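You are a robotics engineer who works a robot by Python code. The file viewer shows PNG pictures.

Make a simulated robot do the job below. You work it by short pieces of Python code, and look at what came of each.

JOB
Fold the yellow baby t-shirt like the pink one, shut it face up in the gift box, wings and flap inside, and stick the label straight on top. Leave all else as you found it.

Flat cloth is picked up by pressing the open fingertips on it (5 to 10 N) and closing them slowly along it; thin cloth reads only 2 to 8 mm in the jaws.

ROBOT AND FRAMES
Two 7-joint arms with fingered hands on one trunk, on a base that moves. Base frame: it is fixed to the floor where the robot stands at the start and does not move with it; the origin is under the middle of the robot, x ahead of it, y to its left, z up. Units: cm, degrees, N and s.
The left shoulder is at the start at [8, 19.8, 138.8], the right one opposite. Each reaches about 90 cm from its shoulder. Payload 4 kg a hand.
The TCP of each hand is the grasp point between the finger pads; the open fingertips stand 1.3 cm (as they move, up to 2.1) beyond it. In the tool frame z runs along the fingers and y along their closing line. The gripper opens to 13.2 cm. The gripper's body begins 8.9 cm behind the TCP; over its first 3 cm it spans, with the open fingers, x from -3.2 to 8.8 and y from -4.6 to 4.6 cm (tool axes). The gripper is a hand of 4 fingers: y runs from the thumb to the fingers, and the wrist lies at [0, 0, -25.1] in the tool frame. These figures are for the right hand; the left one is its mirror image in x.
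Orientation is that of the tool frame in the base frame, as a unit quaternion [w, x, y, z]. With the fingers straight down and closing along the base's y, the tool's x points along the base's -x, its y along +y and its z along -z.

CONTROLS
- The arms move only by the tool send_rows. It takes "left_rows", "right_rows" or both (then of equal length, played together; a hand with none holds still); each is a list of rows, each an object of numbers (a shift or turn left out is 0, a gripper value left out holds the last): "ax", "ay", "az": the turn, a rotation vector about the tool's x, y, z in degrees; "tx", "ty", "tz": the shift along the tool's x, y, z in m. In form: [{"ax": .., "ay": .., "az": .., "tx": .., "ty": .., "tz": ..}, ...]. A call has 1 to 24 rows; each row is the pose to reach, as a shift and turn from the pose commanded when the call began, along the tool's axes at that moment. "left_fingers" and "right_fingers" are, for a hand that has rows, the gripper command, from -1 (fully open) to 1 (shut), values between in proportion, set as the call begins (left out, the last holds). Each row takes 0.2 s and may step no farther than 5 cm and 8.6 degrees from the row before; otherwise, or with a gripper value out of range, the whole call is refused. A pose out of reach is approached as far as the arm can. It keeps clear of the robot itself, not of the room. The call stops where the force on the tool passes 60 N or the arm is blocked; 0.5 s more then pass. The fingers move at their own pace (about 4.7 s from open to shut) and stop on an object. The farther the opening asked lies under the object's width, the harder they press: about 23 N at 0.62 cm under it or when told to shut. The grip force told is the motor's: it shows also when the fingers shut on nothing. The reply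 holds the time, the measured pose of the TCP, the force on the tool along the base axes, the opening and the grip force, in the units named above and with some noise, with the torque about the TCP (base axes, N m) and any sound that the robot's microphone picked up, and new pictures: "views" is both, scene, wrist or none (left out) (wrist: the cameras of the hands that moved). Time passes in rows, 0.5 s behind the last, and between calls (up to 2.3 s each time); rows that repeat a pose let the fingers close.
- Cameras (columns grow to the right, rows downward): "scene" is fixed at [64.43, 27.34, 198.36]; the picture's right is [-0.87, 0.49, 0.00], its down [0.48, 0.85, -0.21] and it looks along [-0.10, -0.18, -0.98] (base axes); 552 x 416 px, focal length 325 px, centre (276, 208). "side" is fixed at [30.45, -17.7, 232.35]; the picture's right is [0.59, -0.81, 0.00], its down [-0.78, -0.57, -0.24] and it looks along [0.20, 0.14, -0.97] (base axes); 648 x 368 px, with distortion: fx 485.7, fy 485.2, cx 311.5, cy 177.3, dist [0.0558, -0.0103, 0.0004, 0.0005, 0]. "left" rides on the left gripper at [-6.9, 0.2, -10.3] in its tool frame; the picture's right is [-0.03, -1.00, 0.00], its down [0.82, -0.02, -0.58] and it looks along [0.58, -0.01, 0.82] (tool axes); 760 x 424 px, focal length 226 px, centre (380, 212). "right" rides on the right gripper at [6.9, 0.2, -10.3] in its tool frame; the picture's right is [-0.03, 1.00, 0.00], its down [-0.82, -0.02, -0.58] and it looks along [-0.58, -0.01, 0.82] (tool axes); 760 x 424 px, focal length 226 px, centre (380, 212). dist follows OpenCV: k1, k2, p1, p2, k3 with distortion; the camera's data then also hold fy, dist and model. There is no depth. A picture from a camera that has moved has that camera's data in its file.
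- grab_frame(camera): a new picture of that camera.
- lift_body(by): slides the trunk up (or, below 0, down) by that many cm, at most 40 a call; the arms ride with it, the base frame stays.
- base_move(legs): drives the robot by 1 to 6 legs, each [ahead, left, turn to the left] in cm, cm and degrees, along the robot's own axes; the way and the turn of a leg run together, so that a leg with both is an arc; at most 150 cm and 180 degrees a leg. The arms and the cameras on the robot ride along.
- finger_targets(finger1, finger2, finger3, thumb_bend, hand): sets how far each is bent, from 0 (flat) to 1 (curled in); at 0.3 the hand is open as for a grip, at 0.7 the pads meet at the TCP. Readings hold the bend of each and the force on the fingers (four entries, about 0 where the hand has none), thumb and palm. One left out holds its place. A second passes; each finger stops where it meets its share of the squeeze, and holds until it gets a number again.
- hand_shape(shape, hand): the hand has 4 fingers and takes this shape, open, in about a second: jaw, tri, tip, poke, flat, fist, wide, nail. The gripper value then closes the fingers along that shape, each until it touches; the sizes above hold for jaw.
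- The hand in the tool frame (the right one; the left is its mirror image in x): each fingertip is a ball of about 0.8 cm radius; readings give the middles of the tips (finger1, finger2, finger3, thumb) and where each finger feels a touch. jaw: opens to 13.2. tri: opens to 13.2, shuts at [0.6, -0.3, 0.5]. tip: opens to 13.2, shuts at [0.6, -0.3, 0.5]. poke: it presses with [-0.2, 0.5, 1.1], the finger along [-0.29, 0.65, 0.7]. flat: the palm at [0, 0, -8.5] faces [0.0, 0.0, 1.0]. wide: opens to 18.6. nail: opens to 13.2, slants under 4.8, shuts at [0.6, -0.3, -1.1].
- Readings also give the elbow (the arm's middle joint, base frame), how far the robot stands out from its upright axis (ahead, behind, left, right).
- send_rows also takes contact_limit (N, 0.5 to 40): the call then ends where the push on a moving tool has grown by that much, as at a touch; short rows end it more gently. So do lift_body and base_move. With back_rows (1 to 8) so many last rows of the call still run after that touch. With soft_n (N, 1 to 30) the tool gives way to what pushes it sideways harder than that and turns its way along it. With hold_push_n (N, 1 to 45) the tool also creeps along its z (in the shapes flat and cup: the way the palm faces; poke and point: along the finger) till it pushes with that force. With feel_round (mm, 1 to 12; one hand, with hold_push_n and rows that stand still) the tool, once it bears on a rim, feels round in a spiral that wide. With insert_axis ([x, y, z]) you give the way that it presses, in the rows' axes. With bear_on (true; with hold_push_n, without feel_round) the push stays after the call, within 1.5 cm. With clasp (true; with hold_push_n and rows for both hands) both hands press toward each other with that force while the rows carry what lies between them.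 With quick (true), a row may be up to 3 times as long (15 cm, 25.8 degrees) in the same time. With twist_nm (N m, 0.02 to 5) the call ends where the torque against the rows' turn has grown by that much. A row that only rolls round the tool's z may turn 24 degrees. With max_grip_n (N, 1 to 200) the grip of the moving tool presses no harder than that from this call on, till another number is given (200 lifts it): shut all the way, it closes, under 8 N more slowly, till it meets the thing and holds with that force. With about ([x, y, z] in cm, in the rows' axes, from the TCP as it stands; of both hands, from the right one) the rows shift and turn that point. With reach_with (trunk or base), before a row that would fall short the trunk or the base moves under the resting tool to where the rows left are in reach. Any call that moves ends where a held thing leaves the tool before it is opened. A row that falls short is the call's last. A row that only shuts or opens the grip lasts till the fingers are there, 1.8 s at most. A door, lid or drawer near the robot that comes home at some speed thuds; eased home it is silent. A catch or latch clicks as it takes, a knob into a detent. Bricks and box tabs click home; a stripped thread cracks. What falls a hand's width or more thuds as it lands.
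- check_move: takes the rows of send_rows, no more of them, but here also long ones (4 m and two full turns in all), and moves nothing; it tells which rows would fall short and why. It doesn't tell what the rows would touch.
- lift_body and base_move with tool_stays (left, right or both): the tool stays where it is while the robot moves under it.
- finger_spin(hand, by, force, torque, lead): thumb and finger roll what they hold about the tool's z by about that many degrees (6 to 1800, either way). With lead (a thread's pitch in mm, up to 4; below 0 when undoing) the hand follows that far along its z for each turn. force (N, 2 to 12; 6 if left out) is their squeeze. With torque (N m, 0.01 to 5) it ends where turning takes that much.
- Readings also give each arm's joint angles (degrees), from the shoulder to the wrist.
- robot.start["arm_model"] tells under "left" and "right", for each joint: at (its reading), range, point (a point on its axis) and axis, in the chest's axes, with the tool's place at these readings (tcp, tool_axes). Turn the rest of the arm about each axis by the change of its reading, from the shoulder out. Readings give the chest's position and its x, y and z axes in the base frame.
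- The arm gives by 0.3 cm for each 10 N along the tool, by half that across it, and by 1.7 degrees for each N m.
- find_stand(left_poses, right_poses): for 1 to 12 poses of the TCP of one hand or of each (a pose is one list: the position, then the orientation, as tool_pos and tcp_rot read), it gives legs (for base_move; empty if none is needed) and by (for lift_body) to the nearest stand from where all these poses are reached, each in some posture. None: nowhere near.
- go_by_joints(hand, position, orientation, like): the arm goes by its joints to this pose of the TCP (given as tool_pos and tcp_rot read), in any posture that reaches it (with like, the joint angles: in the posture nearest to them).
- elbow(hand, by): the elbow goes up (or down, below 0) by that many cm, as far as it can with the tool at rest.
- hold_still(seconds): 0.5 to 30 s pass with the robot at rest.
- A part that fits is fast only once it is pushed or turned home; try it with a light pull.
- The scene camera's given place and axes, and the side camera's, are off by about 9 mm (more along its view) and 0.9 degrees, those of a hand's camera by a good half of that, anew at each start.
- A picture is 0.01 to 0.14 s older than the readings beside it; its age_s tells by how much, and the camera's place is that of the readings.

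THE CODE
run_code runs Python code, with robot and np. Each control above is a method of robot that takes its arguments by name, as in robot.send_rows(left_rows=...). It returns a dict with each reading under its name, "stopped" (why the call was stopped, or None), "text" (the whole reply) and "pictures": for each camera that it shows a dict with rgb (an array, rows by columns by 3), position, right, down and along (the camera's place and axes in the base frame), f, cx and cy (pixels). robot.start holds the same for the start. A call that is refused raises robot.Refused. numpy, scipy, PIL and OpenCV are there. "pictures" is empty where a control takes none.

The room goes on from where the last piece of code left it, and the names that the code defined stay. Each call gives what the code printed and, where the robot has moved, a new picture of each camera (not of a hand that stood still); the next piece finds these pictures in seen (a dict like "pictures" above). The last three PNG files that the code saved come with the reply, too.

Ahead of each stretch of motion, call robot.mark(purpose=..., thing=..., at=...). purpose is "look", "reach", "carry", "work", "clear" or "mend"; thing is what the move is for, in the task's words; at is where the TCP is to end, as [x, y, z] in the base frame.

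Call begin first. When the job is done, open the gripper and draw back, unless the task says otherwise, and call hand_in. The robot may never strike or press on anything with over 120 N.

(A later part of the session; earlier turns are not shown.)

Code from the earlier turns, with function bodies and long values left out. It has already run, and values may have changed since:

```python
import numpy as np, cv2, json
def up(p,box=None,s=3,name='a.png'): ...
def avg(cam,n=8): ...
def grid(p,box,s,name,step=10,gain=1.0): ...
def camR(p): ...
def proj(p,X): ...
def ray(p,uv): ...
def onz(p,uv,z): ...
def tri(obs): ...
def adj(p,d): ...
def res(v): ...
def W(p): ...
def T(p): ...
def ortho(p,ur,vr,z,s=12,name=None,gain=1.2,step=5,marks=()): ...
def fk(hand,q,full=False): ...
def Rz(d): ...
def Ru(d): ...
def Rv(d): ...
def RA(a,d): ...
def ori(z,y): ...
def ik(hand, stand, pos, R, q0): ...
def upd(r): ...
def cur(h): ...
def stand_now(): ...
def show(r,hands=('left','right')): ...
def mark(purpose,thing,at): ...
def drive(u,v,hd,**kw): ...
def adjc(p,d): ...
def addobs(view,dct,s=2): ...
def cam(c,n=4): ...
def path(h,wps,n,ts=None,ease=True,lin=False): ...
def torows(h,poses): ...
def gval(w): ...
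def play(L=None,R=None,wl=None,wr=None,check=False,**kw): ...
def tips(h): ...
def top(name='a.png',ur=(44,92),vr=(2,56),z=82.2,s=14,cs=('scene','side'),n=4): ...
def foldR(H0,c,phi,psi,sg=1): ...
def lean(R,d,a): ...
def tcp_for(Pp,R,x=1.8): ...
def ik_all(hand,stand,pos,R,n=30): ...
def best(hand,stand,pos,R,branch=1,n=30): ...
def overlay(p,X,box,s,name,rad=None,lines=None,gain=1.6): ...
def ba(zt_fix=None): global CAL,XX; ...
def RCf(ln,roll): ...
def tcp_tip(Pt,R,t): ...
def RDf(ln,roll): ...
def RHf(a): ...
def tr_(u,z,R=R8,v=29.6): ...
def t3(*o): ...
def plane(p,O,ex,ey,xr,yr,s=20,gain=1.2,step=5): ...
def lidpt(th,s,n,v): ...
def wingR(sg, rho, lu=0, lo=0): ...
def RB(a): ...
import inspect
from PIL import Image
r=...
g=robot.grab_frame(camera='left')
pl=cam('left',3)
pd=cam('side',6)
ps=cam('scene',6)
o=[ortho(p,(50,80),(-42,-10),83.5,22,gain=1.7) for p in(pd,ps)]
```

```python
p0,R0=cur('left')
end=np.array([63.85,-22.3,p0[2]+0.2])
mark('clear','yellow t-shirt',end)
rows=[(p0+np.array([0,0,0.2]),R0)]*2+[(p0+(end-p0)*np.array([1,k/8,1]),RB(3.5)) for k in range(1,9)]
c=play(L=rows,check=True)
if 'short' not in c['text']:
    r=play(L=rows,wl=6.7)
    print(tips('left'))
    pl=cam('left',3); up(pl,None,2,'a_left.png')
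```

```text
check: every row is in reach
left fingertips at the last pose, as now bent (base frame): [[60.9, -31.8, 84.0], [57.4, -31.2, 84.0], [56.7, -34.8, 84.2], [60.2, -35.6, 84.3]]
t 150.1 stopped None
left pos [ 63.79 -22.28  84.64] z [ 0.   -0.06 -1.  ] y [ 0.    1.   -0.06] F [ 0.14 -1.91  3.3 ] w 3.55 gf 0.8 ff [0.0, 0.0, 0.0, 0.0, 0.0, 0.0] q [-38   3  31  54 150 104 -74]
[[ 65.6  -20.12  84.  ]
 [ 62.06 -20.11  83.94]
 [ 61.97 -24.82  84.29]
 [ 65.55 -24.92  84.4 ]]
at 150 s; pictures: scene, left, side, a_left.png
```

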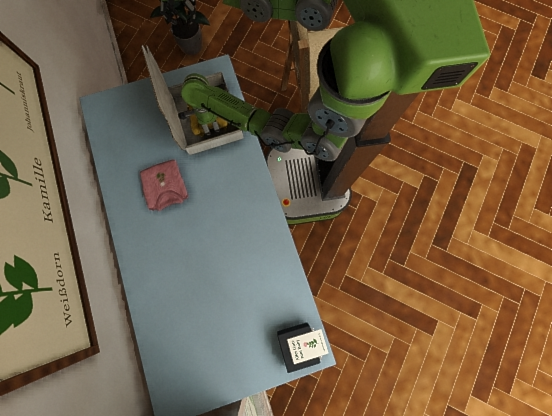

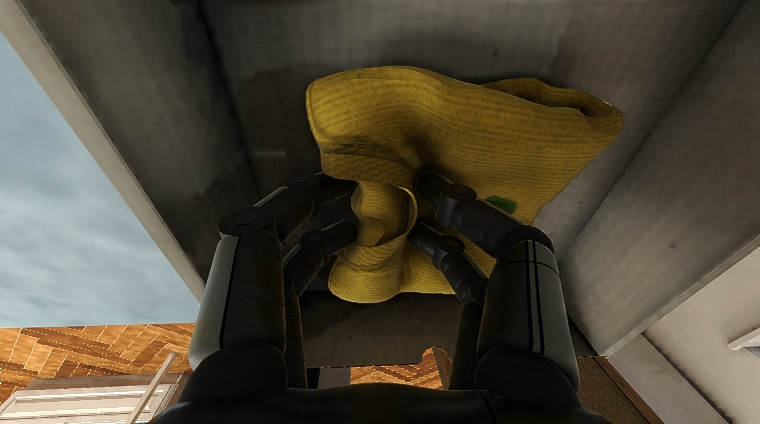

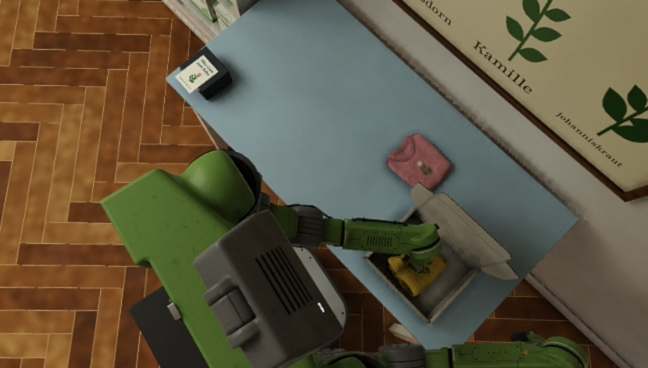

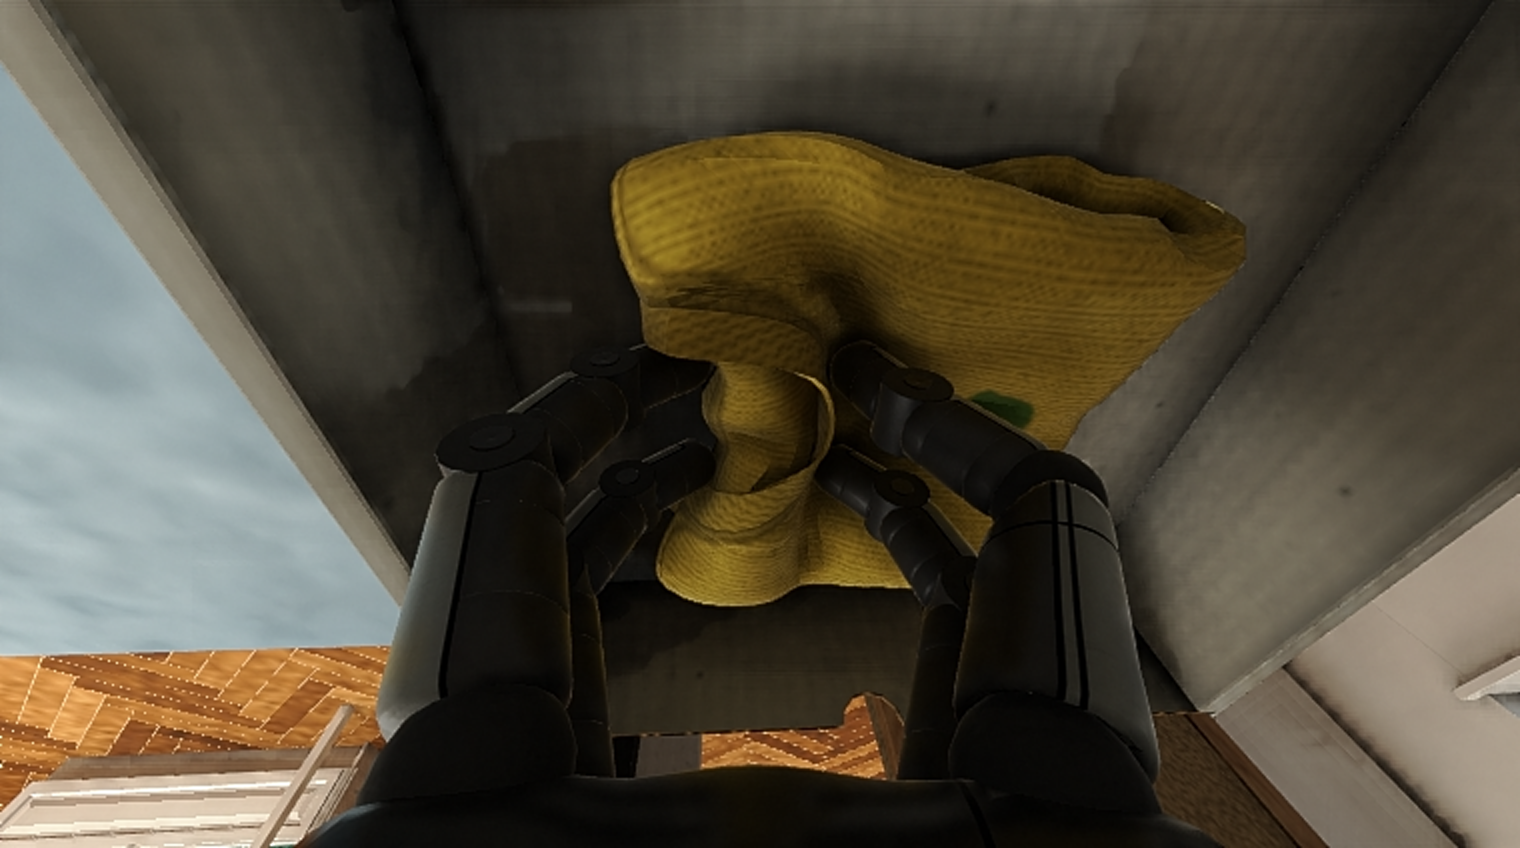

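```python
p0,R0=cur('left'); tp=tips('left'); tin=tp[2:].mean(0); off=R0.T@(tin-p0); print(tin,off)
rows=[]
N=14
for k in range(1,N+1):
    a=3.5+(-20-3.5)*min(1,k/6)
    s=np.clip((k-3)/(N-3),0,1); s=0.5*s+0.5*(3*s*s-2*s**3)
    R=RB(a)
    rows.append((tcp_tip(tin+np.array([0,-3.5*s,-0.08*min(1,k/3)]),R,off),R))
mark('work','yellow t-shirt',rows[-1][0])
c=play(L=rows,check=True)
if 'short' not in c['text']:
    r=play(L=rows,wl=3.9)
    print(tips('left'))
    pl=cam('left',3); up(pl,None,2,'a_left.png')
    ortho(pl,(52,76),(-40,-12),83.5,35,'b.png',gain=1.6,marks=tips('left'))
```

```text
[ 63.76 -24.87  84.34] [ 0.02 -2.58  0.46]
check: every row is in reach
left fingertips at the last pose, as now bent (base frame): [[60.4, -34.9, 85.9], [56.8, -34.4, 85.8], [56.1, -38.8, 84.2], [59.6, -39.5, 84.2]]
t 153.8 stopped None
left pos [ 63.92 -26.21  85.52] z [-0.    0.35 -0.94] y [-0.    0.94  0.35] F [-0.53  1.83  7.  ] w 3.98 gf 0.1 ff [0.0, 0.0, 0.0, 0.0, 0.0, 0.1] q [-48  55  -6  19 138 102 -61]
[[ 65.71 -23.49  85.97]
 [ 62.09 -23.49  86.02]
 [ 62.15 -28.67  84.11]
 [ 65.77 -28.64  84.08]]
at 154 s; pictures: scene, left, side, a_left.png, b.png
```

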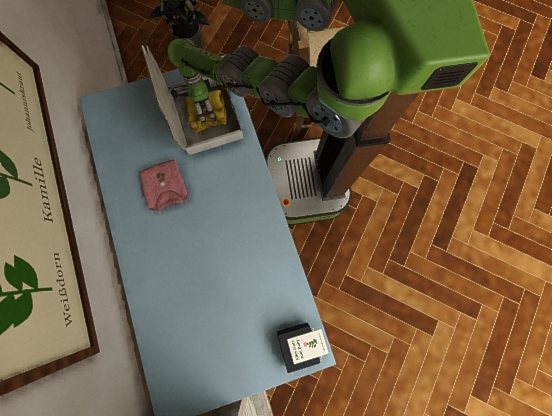

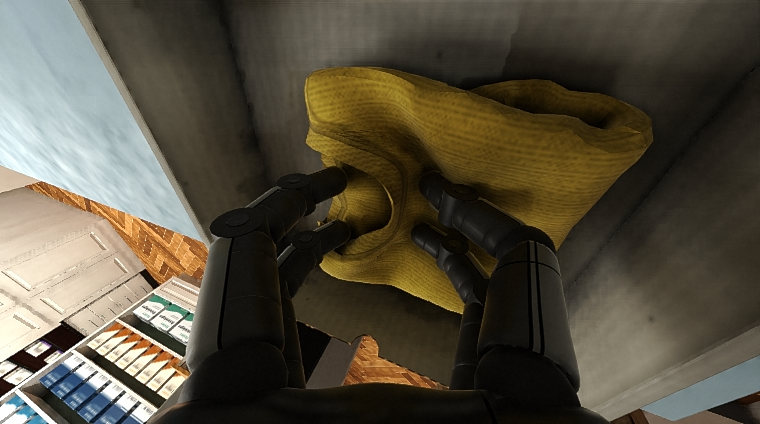

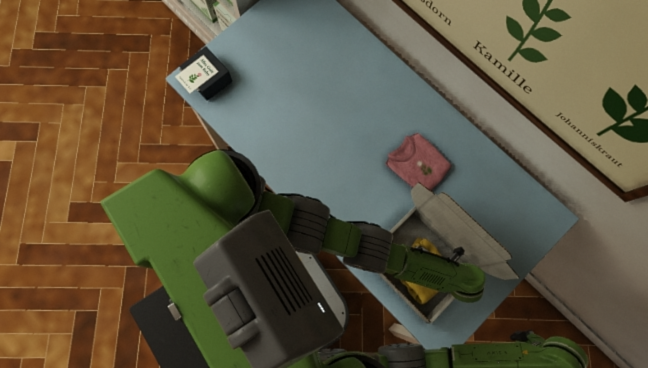

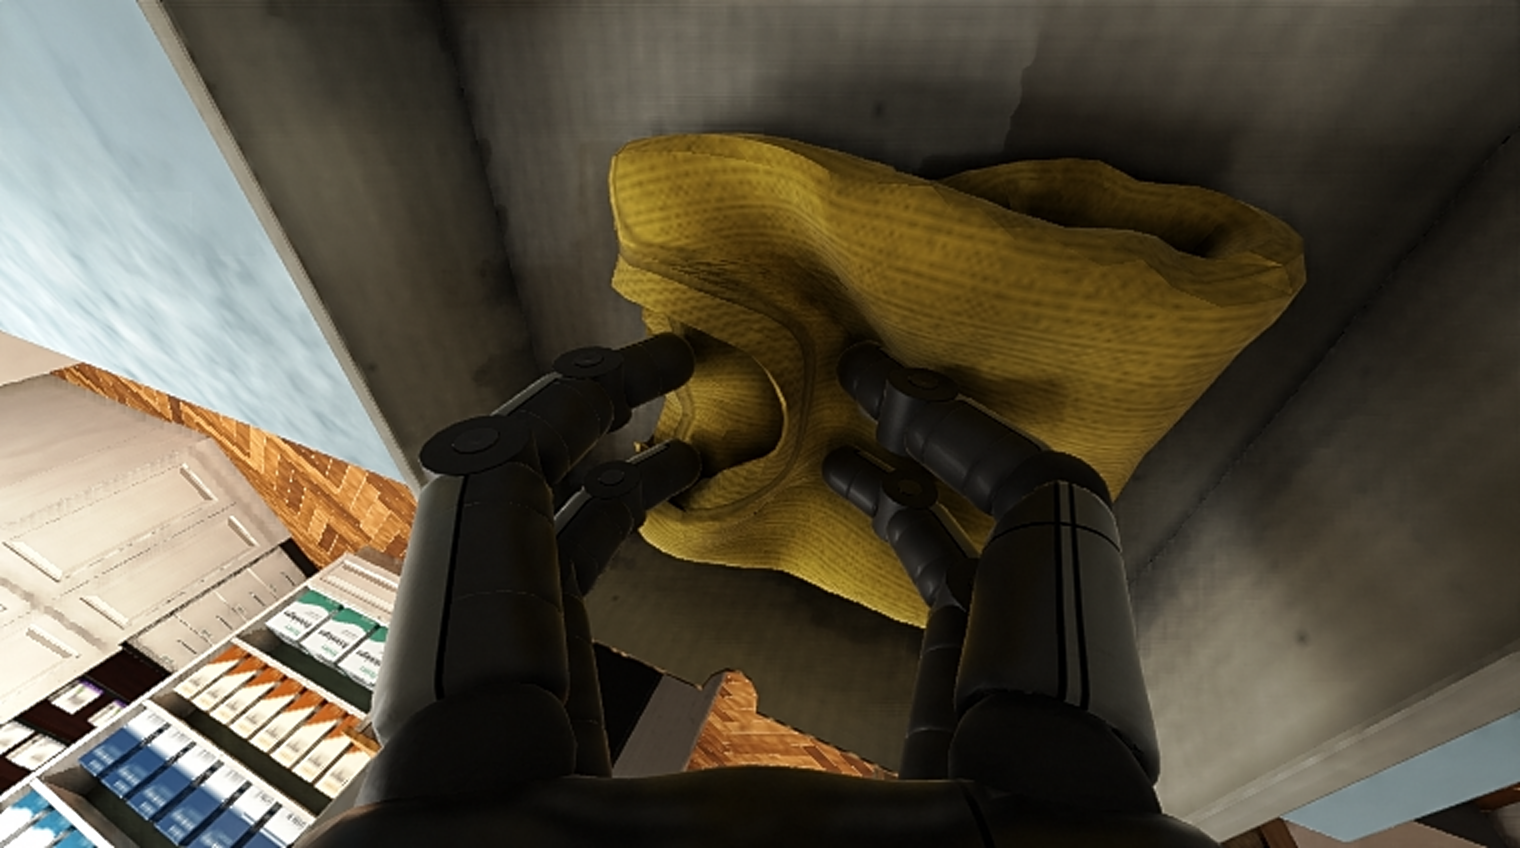

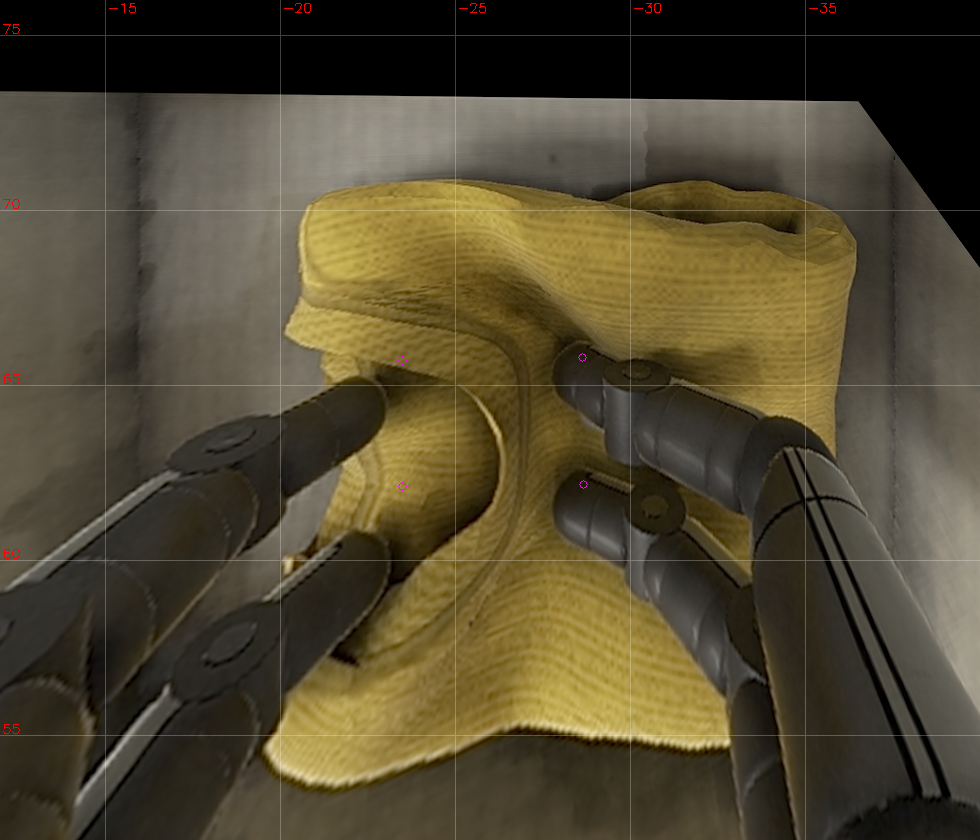

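```python
pd=cam('side',8); ps=cam('scene',8)
o=[ortho(p,(50,80),(-42,-10),84,22,gain=1.7) for p in(pd,ps)]
Image.fromarray(np.hstack(o)).save('a.png')
pl=cam('left',6)
grid(pl,(270,40,470,320),4,'b.png',gain=1.8)
grid(ps,(165,75,255,160),10,'c.png',gain=1.6)
```

```text
at 154 s; pictures: a.png, b.png, c.png
```

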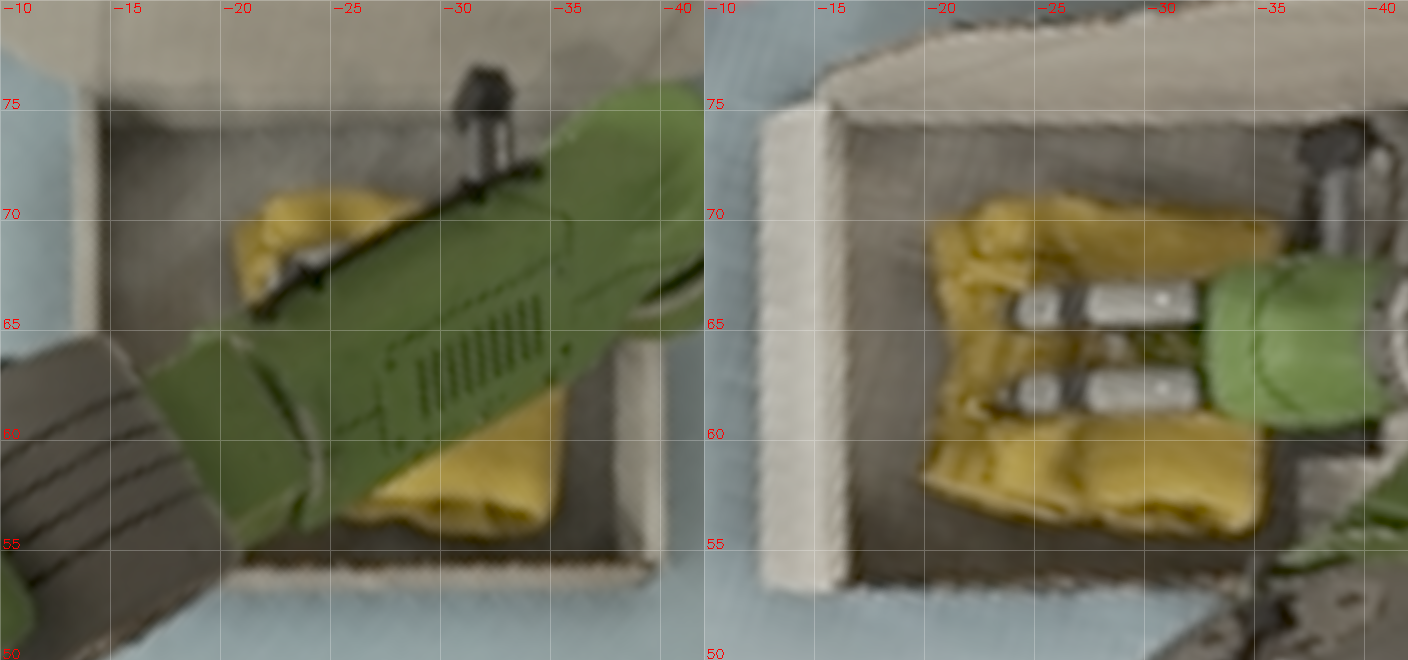

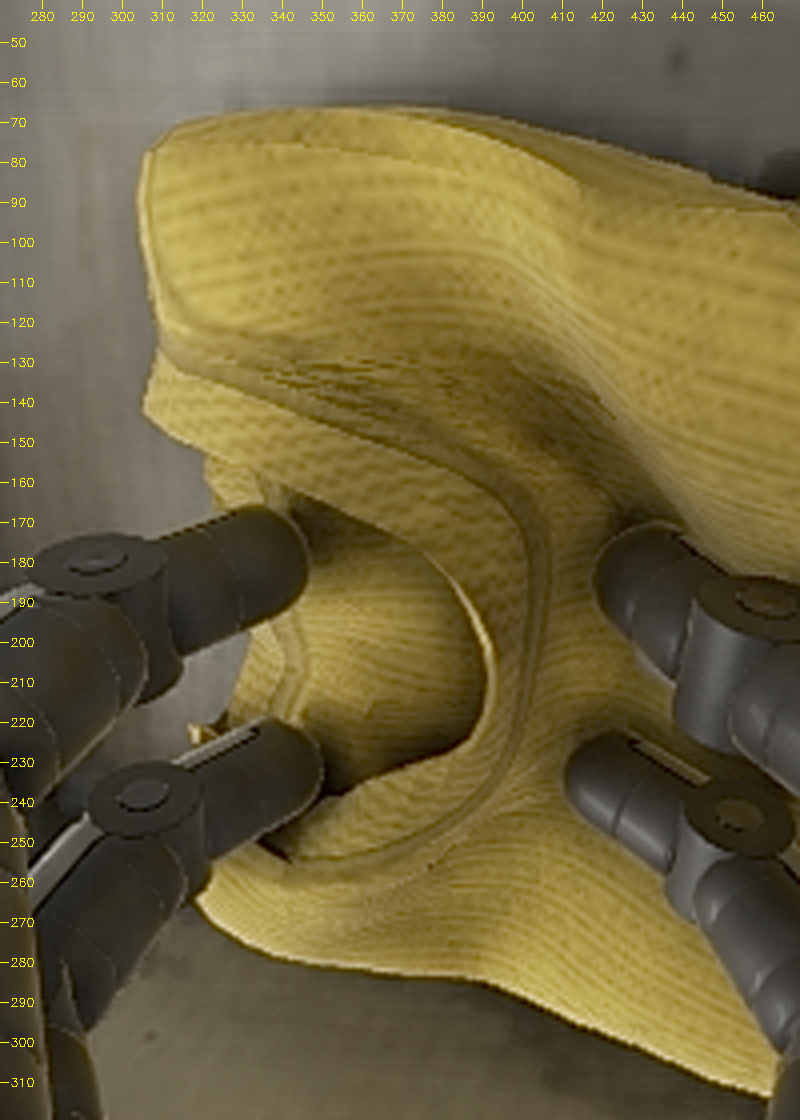

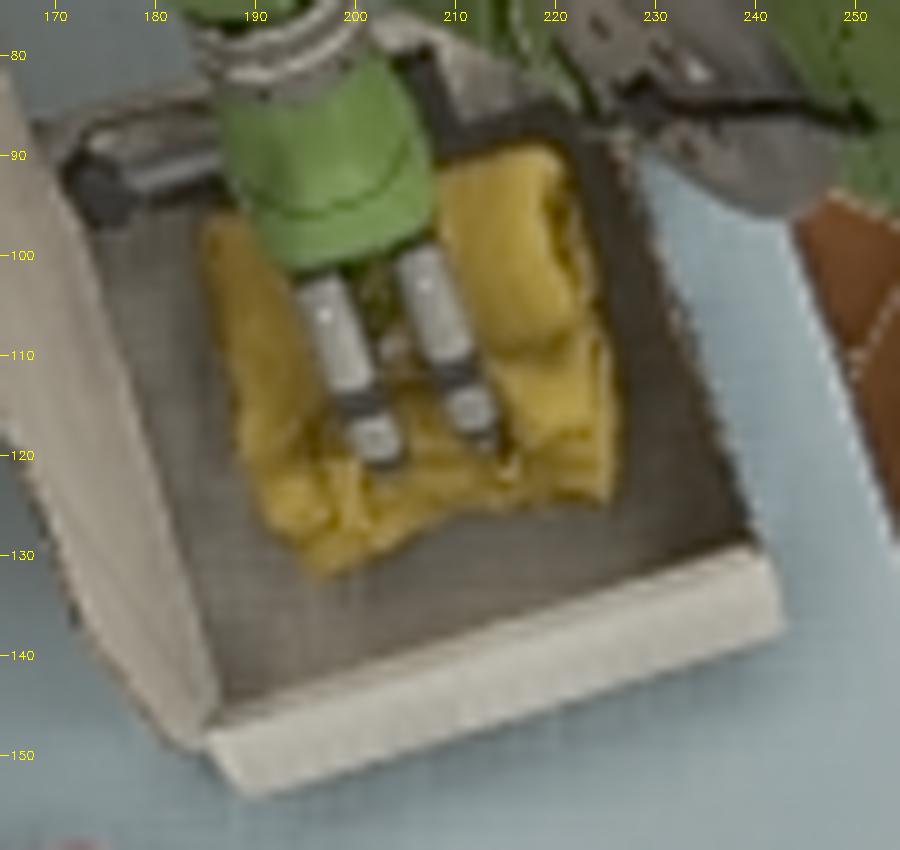

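```python
p0,R0=cur('left')
end=p0+np.array([-0.05,-2.3,0.1])
rows=path('left',[(end,RB(-19.5))],7)
mark('work','yellow t-shirt',end)
c=play(L=rows,check=True)
if 'short' not in c['text']:
    r=play(L=rows)
    print(tips('left'))
    pl=cam('left',3); up(pl,None,2,'a_left.png')
    ortho(pl,(52,76),(-40,-12),83.5,35,'b.png',gain=1.6,marks=tips('left'))
    pd=cam('side',8); ps=cam('scene',8)
    o=[ortho(p,(50,80),(-42,-10),84,22,gain=1.7) for p in(pd,ps)]
    Image.fromarray(np.hstack(o)).save('a.png')
```

```text
check: left hand would fall short: row 3, 4, 5, 6, 7 (row 3: the arm is stretched; short by 0.5 cm and 0.0 degrees; the last pose is in reach with the trunk moved by -15.0 cm; with reach_with the robot looks for a place from which the rows are in reach)
left fingertips at the last pose, as now bent (base frame): [[60.0, -36.8, 86.1], [56.5, -36.2, 86.1], [55.5, -41.3, 84.2], [59.1, -41.9, 84.2]]
at 154 s; pictures: scene, side
```

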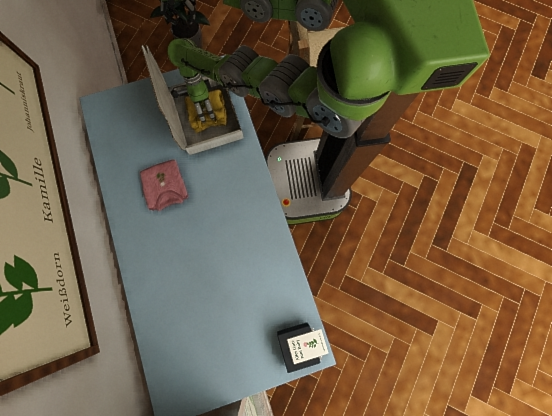

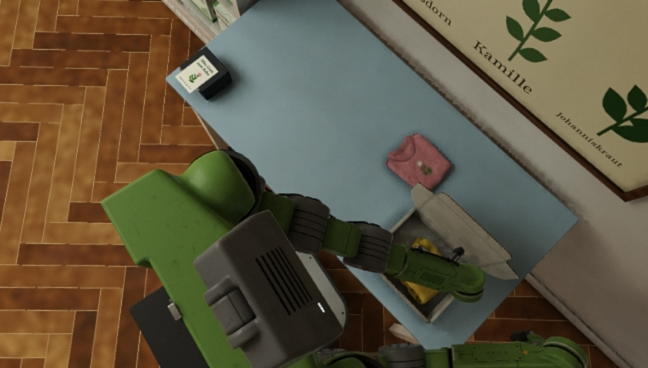

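```python
mark('work','yellow t-shirt',end)
r=upd(robot.lift_body(by=-7,tool_stays='both')); show(r)
print(stand_now())
rows=path('left',[(end,RB(-19.5))],7)
c=play(L=rows,check=True)
if 'short' not in c['text']:
    r=play(L=rows)
    print(tips('left'))
    pl=cam('left',3); up(pl,None,2,'a_left.png')
    ortho(pl,(52,76),(-40,-12),83.5,35,'b.png',gain=1.6,marks=tips('left'))
    pd=cam('side',8); ps=cam('scene',8)
    o=[ortho(p,(50,80),(-42,-10),84,22,gain=1.7) for p in(pd,ps)]
    Image.fromarray(np.hstack(o)).save('a.png')
```

```text
t 156.6 stopped None
left pos [ 63.93 -26.18  85.61] z [-0.    0.35 -0.94] y [-0.    0.94  0.35] F [ 1.34 -0.67  4.7 ] w 4.0 gf 0.1 ff [0.0, 0.0, 0.0, 0.0, 0.0, 0.0] q [-48  48  -4  30 133 112 -67]
right pos [ 61.04 -53.83 103.21] z [-0.  0. -1.] y [-0.95  0.3   0.  ] F [ 0.53 -0.11  0.8 ] w 3.17 gf 0.0 ff [0.1, 0.1, 0.0, 0.1, 0.1, 0.1] q [ 29 -13  78  45 124 143 -78]
(np.float64(23.565467577504954), np.float64(-5.890003213374572), np.float64(-10.250093546585719), np.float64(141.5))
check: left hand would fall short: row 5, 6, 7 (row 5: the arm is stretched; short by 0.5 cm and 0.0 degrees; the last pose is in reach with the trunk moved by -15.0 cm; with reach_with the robot looks for a place from which the rows are in reach)
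left fingertips at the last pose, as now bent (base frame): [[60.1, -36.9, 86.1], [56.5, -36.3, 86.1], [55.6, -41.4, 84.3], [59.1, -42.0, 84.3]]
at 157 s; pictures: scene, side
```

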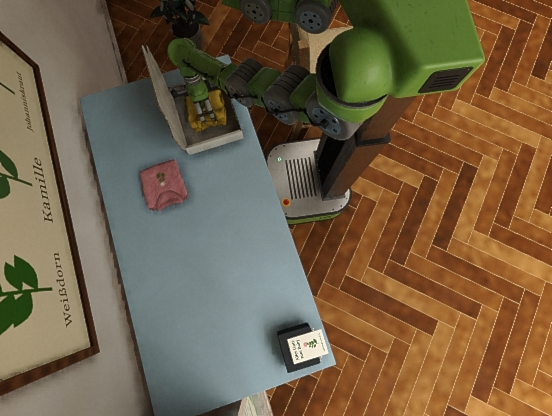

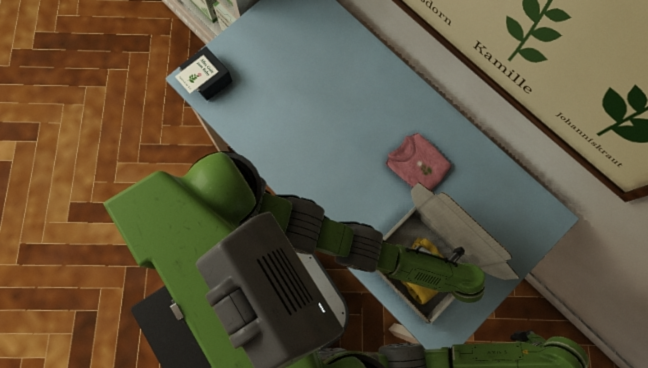

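```python
print(r['text'])
```

```text
time_s: 156.6
left_tool_pos: [58.28, -37.09, 85.61]
left_tcp_rot: [0.014, 0.086, 0.981, 0.176]
left_contact_force: [1.2, -0.9, 4.7]
left_wrist_torque: [0.24, 0.23, -0.04]
left_gripper_width: 4.0
left_gripper_force: 0.1
left_shape: jaw
left_bend: [0.58, 0.59, 0.58, 0.58]
left_finger forces: [0.0, 0.0, 0.0, 0.0, 0.0, 0.0]
left_fingertips: [[-1.8, 2.7, 0.51], [1.82, 2.74, 0.48], [1.78, -2.78, 0.48], [-1.84, -2.78, 0.51]]
left_joint angles: [-48.0, 48.4, -3.5, 29.6, 133.1, 112.1, -66.9]
left_elbow: [46.3, -19.0, 121.0]
right_tool_pos: [50.54, -63.79, 103.21]
right_tcp_rot: [0.001, -0.517, 0.856, 0.002]
right_contact_force: [0.5, -0.2, 0.8]
right_wrist_torque: [-0.01, 0.07, 0.11]
right_gripper_width: 3.17
right_gripper_force: 0.0
right_shape: jaw
right_bend: [0.6, 0.6, 0.6, 0.6]
right_finger forces: [0.1, 0.1, 0.0, 0.1, 0.1, 0.1]
right_fingertips: [[1.84, 2.52, 0.59], [-1.8, 2.46, 0.61], [-1.84, -2.43, 0.64], [1.9, -2.44, 0.49]]
right_joint angles: [29.1, -12.8, 77.9, 45.2, 124.1, 142.7, -77.8]
right_elbow: [31.0, -40.9, 121.3]
right hand out of reach, approached as far as the arm can: row 1
trunk travel left (down, up): [-82.5, 1.5]
robot x, y, heading: [21.93, -9.59, -20.7]
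stands out: [54.0, 28.0, 29.0, 50.0]
chest position: [22.15, -9.97, 141.5]
chest axes: [[0.937, -0.3494, -0.002], [0.3494, 0.937, 0.0017], [0.0013, -0.0022, 1.0]]
at 157 s; pictures: none, as the robot has not moved
```

```python
mark('work','yellow t-shirt',end)
r=upd(robot.lift_body(by=-5.5,tool_stays='left')); show(r)
print(stand_now())
rows=path('left',[(end,RB(-19.5))],7)
c=play(L=rows,check=True)
if 'short' not in c['text']:
    r=play(L=rows)
    print(tips('left'))
    pl=cam('left',3); up(pl,None,2,'a_left.png')
    ortho(pl,(52,76),(-40,-12),83.5,35,'b.png',gain=1.6,marks=tips('left'))
    pd=cam('side',8); ps=cam('scene',8)
    o=[ortho(p,(50,80),(-42,-10),84,22,gain=1.7) for p in(pd,ps)]
    Image.fromarray(np.hstack(o)).save('a.png')
```

```text
t 158.3 stopped None
left pos [ 63.88 -26.21  85.69] z [-0.    0.35 -0.94] y [-0.    0.94  0.35] F [1.36 0.35 3.  ] w 3.88 gf 0.1 ff [0.1, 0.0, 0.0, 0.0, 0.0, 0.1] q [-48  40   2  45 120 134 -82]
right pos [ 61.02 -53.78  97.74] z [-0.  0. -1.] y [-0.95  0.3   0.  ] F [ 1.99 -0.35  0.6 ] w 3.17 gf 0.1 ff [0.0, 0.0, 0.0, 0.0, 0.1, 0.0] q [ 29 -12  75  48 124 143 -78]
(np.float64(23.571767838778253), np.float64(-5.86854845381199), np.float64(-10.250093546585719), np.float64(136.56))
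check: every row is in reach
left fingertips at the last pose, as now bent (base frame): [[60.1, -36.9, 86.1], [56.6, -36.3, 86.1], [55.6, -41.4, 84.2], [59.2, -41.9, 84.3]]
t 160.1 stopped None
left pos [ 63.92 -28.51  85.61] z [ 0.    0.34 -0.94] y [-0.    0.94  0.34] F [-0.29  1.06  2.9 ] w 3.88 gf 0.0 ff [0.1, 0.0, 0.0, 0.0, 0.0, 0.1] q [-49  49  -3  38 126 125 -75]
[[ 65.71 -25.79  86.05]
 [ 62.09 -25.78  86.08]
 [ 62.15 -30.97  84.21]
 [ 65.73 -30.86  84.28]]
at 160 s; pictures: scene, right, left, side, a_left.png, b.png, a.png
```

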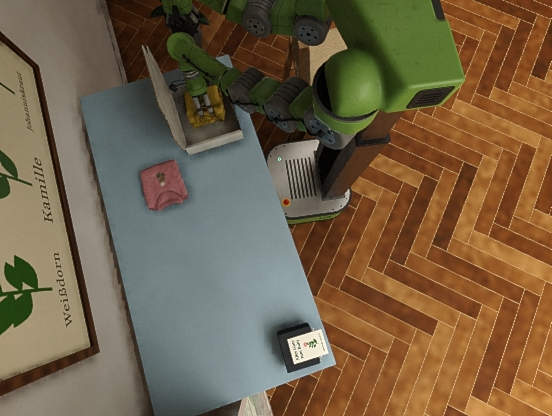

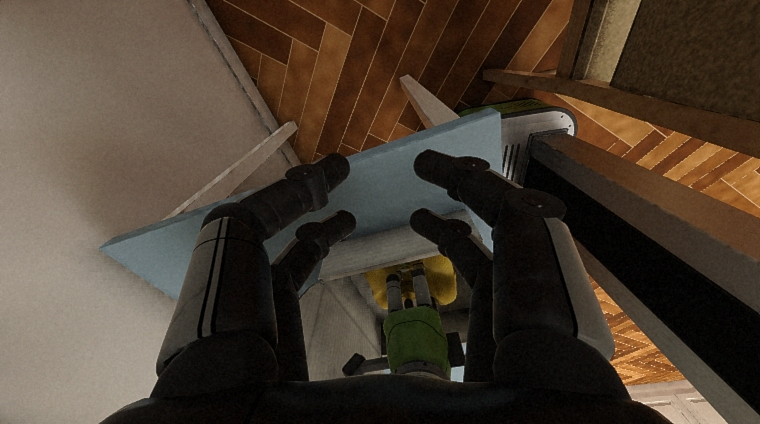

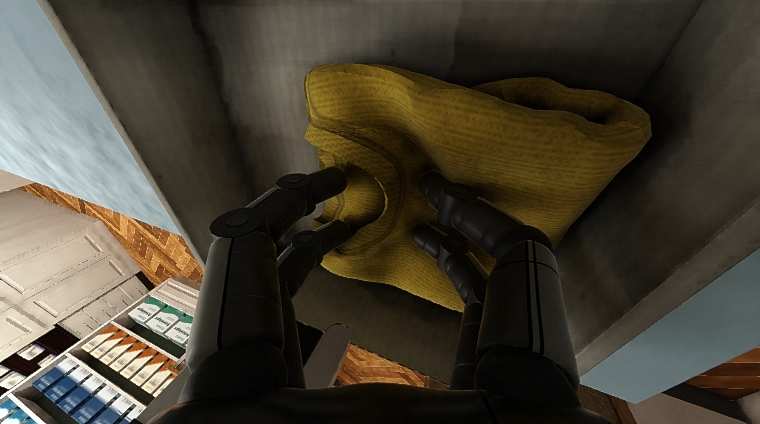

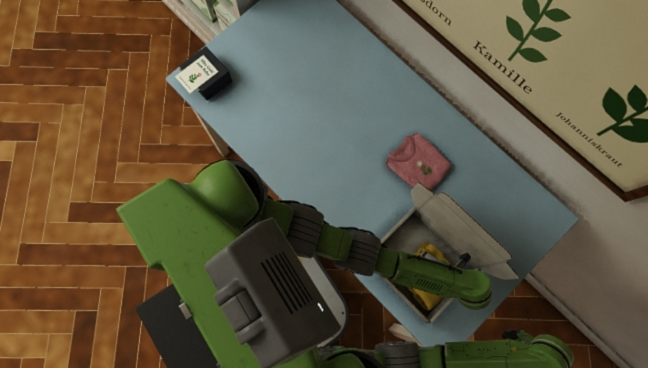

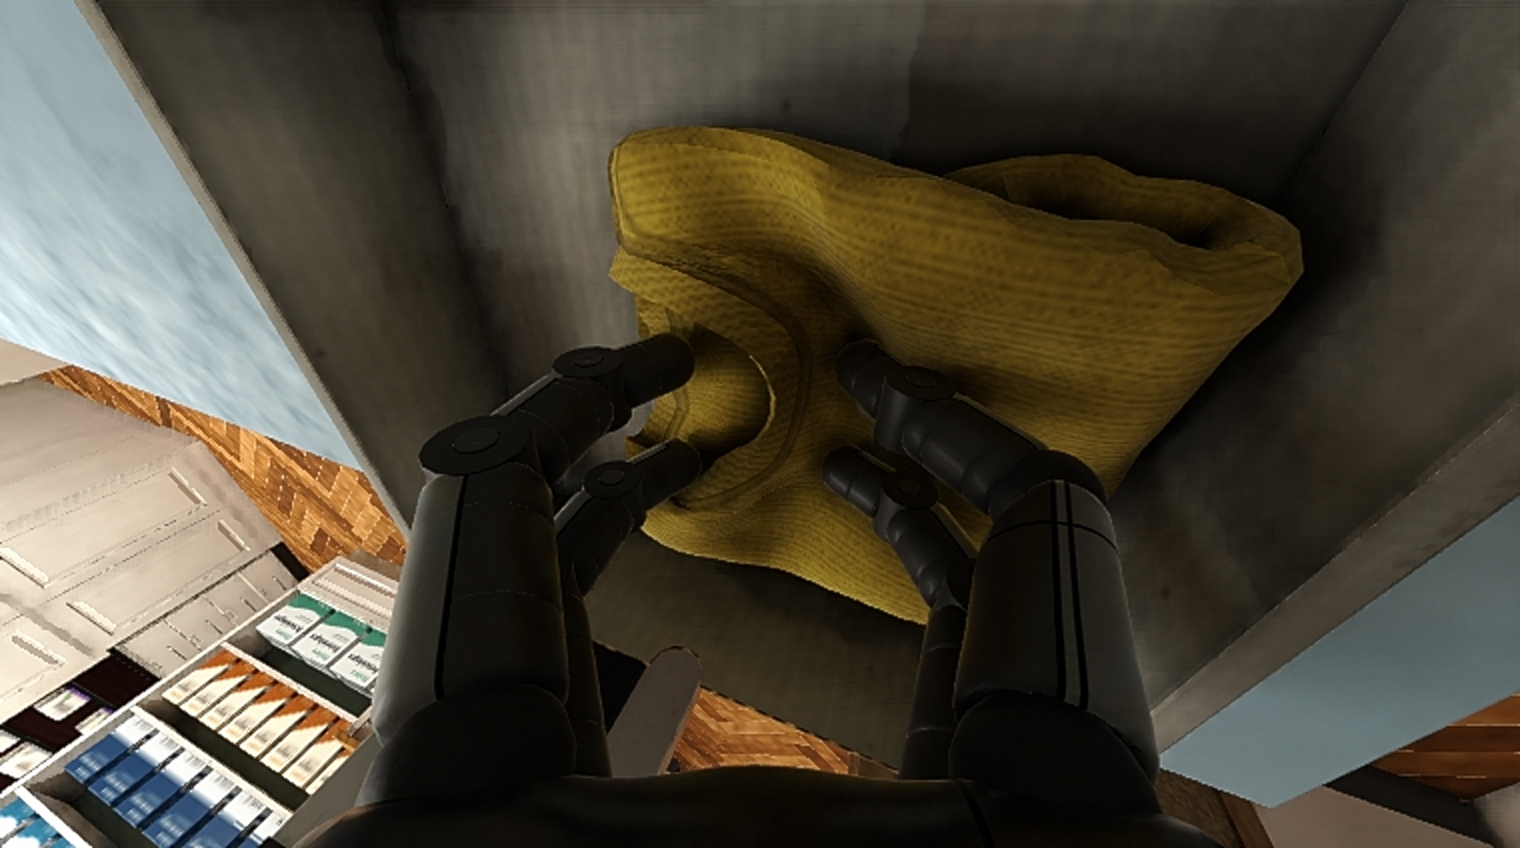

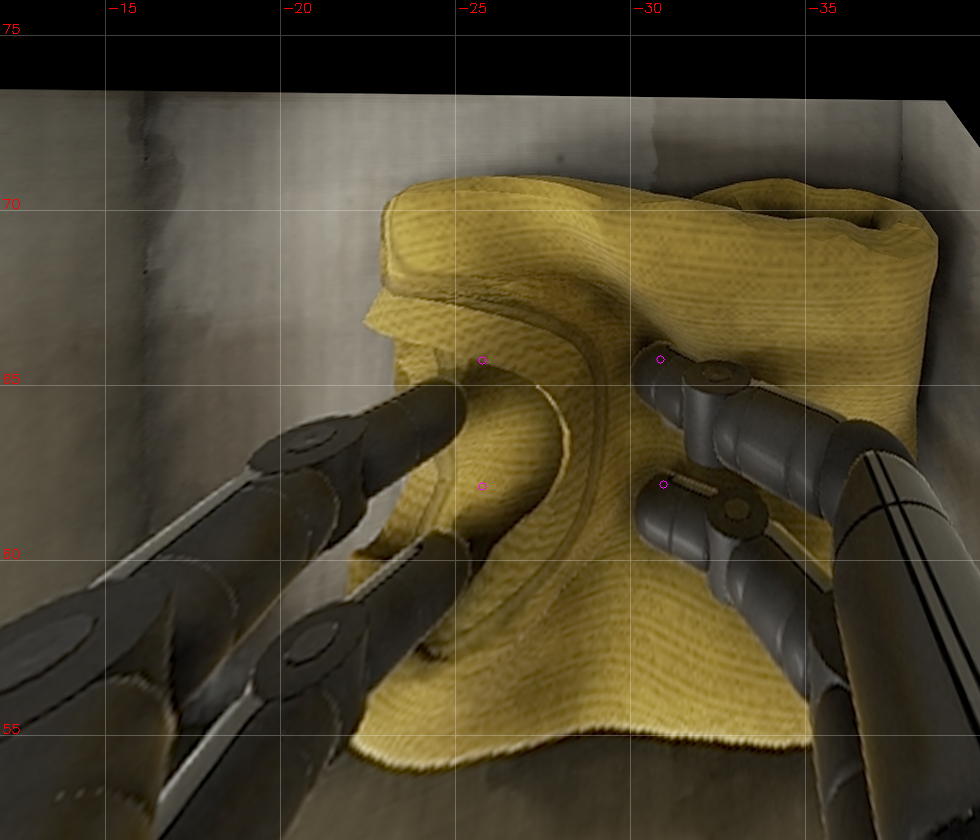

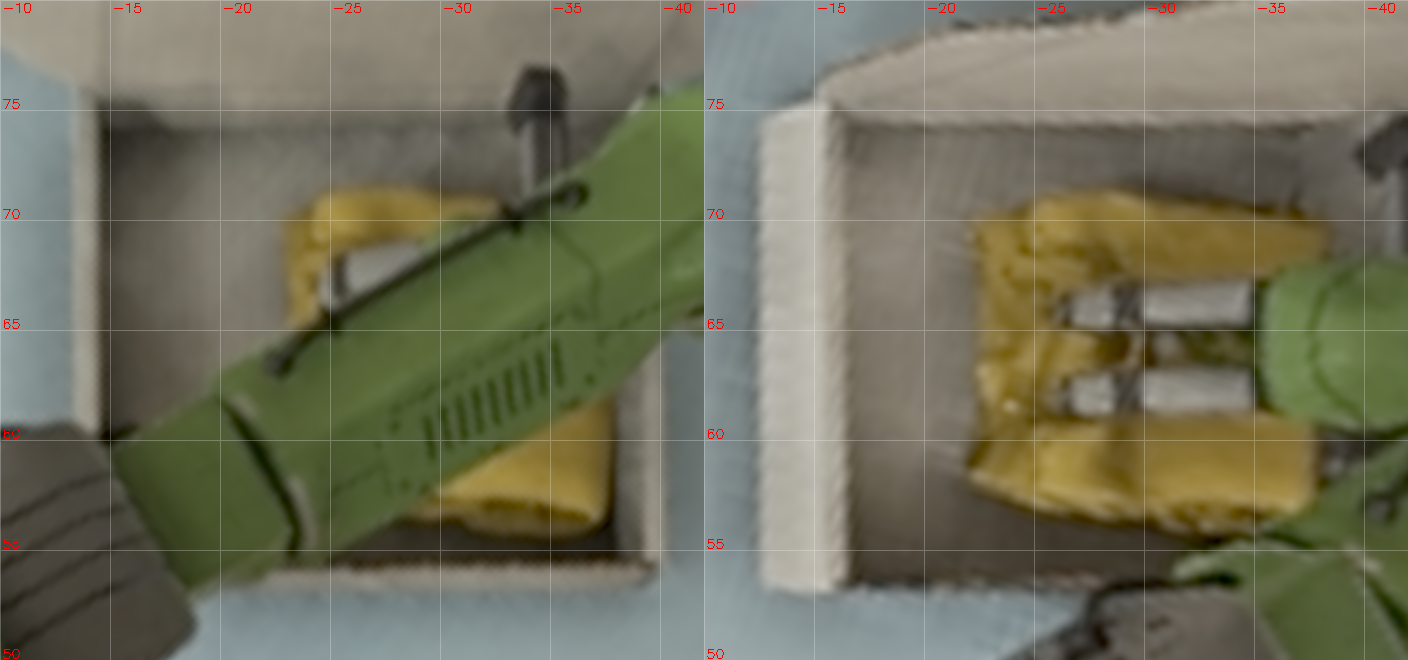

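```python
p0,R0=cur('left'); tp=tips('left'); tin=tp[2:].mean(0); tout=tp[:2].mean(0); offi=R0.T@(tin-p0); offo=R0.T@(tout-p0); print(tin,tout,offi,offo)
rows=[]
for k in range(1,6):
    R=RB(-19.5+(1.2+19.5)*k/5); rows.append((tcp_tip(tin+np.array([0,0.5*k/5,-0.02]),R,offi),R))
t0=rows[-1][0]+rows[-1][1]@offo; print(t0)
for k in range(1,11):
    R=RB(1.2+(16-1.2)*min(1,k/4)); s=np.clip((k-1)/9,0,1); s=0.5*s+0.5*(3*s*s-2*s**3)
    rows.append((tcp_tip(np.array([t0[0]+0.25*s,t0[1]+3.6*s,84.08]),R,offo),R))
mark('work','yellow t-shirt',rows[-1][0])
c=play(L=rows,check=True)
if 'short' not in c['text']:
    r=play(L=rows)
    print(tips('left'))
    pl=cam('left',3); up(pl,None,2,'a_left.png')
    p1,R1=cur('left'); e2=np.array([63.0,-24.5,97.5])
    rows=path('left',[(p1+np.array([0,0.1,2.0]),RB(14)),(e2,RB(5))],8,ts=[0.3,1])
    c=play(L=rows,check=True)
    if 'short' not in c['text']:
        mark('clear','yellow t-shirt',e2)
        r=play(L=rows)
        pl=cam('left',4)
        ortho(pl,(52,76),(-40,-12),84,35,'b.png',gain=1.6)
        pd=cam('side',8); ps=cam('scene',8)
        o=[ortho(p,(50,80),(-42,-10),84,22,gain=1.7) for p in(pd,ps)]
        Image.fromarray(np.hstack(o)).save('a.png')
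```

```text
[ 63.94 -30.92  84.25] [ 63.9  -25.78  86.06] [-0.01 -2.73  0.47] [0.01 2.72 0.5 ]
[ 63.92 -24.97  84.09]
check: every row is in reach
left fingertips at the last pose, as now bent (base frame): [[61.1, -32.6, 84.1], [57.6, -32.0, 84.1], [56.7, -37.2, 85.6], [60.2, -37.7, 85.6]]
t 163.8 stopped None
left pos [ 64.17 -23.77  85.28] z [ 0.   -0.28 -0.96] y [ 0.01  0.96 -0.28] F [ 0.81 -1.68  2.5 ] w 3.85 gf 0.1 ff [0.0, 0.0, 0.0, 0.0, 0.1, 0.0] q [-34   8  10  88 154 114 -82]
[[ 65.96 -21.26  84.04]
 [ 62.4  -21.27  83.95]
 [ 62.35 -26.59  85.54]
 [ 66.01 -26.64  85.51]]
check: every row is in reach
left fingertips at the last pose, as now bent (base frame): [[59.9, -32.8, 96.8], [56.4, -32.2, 96.7], [55.5, -37.6, 97.3], [59.0, -38.3, 97.2]]
t 168.3 stopped None
left pos [ 63.   -24.38  97.51] z [-0.   -0.09 -1.  ] y [-0.01  1.   -0.09] F [-0.76  0.27  1.4 ] w 3.85 gf 0.1 ff [0.1, 0.1, 0.1, 0.0, 0.1, 0.0] q [ -40    8   34   78  114  160 -107]
at 168 s; pictures: scene, left, side, a_left.png, b.png, a.png
```

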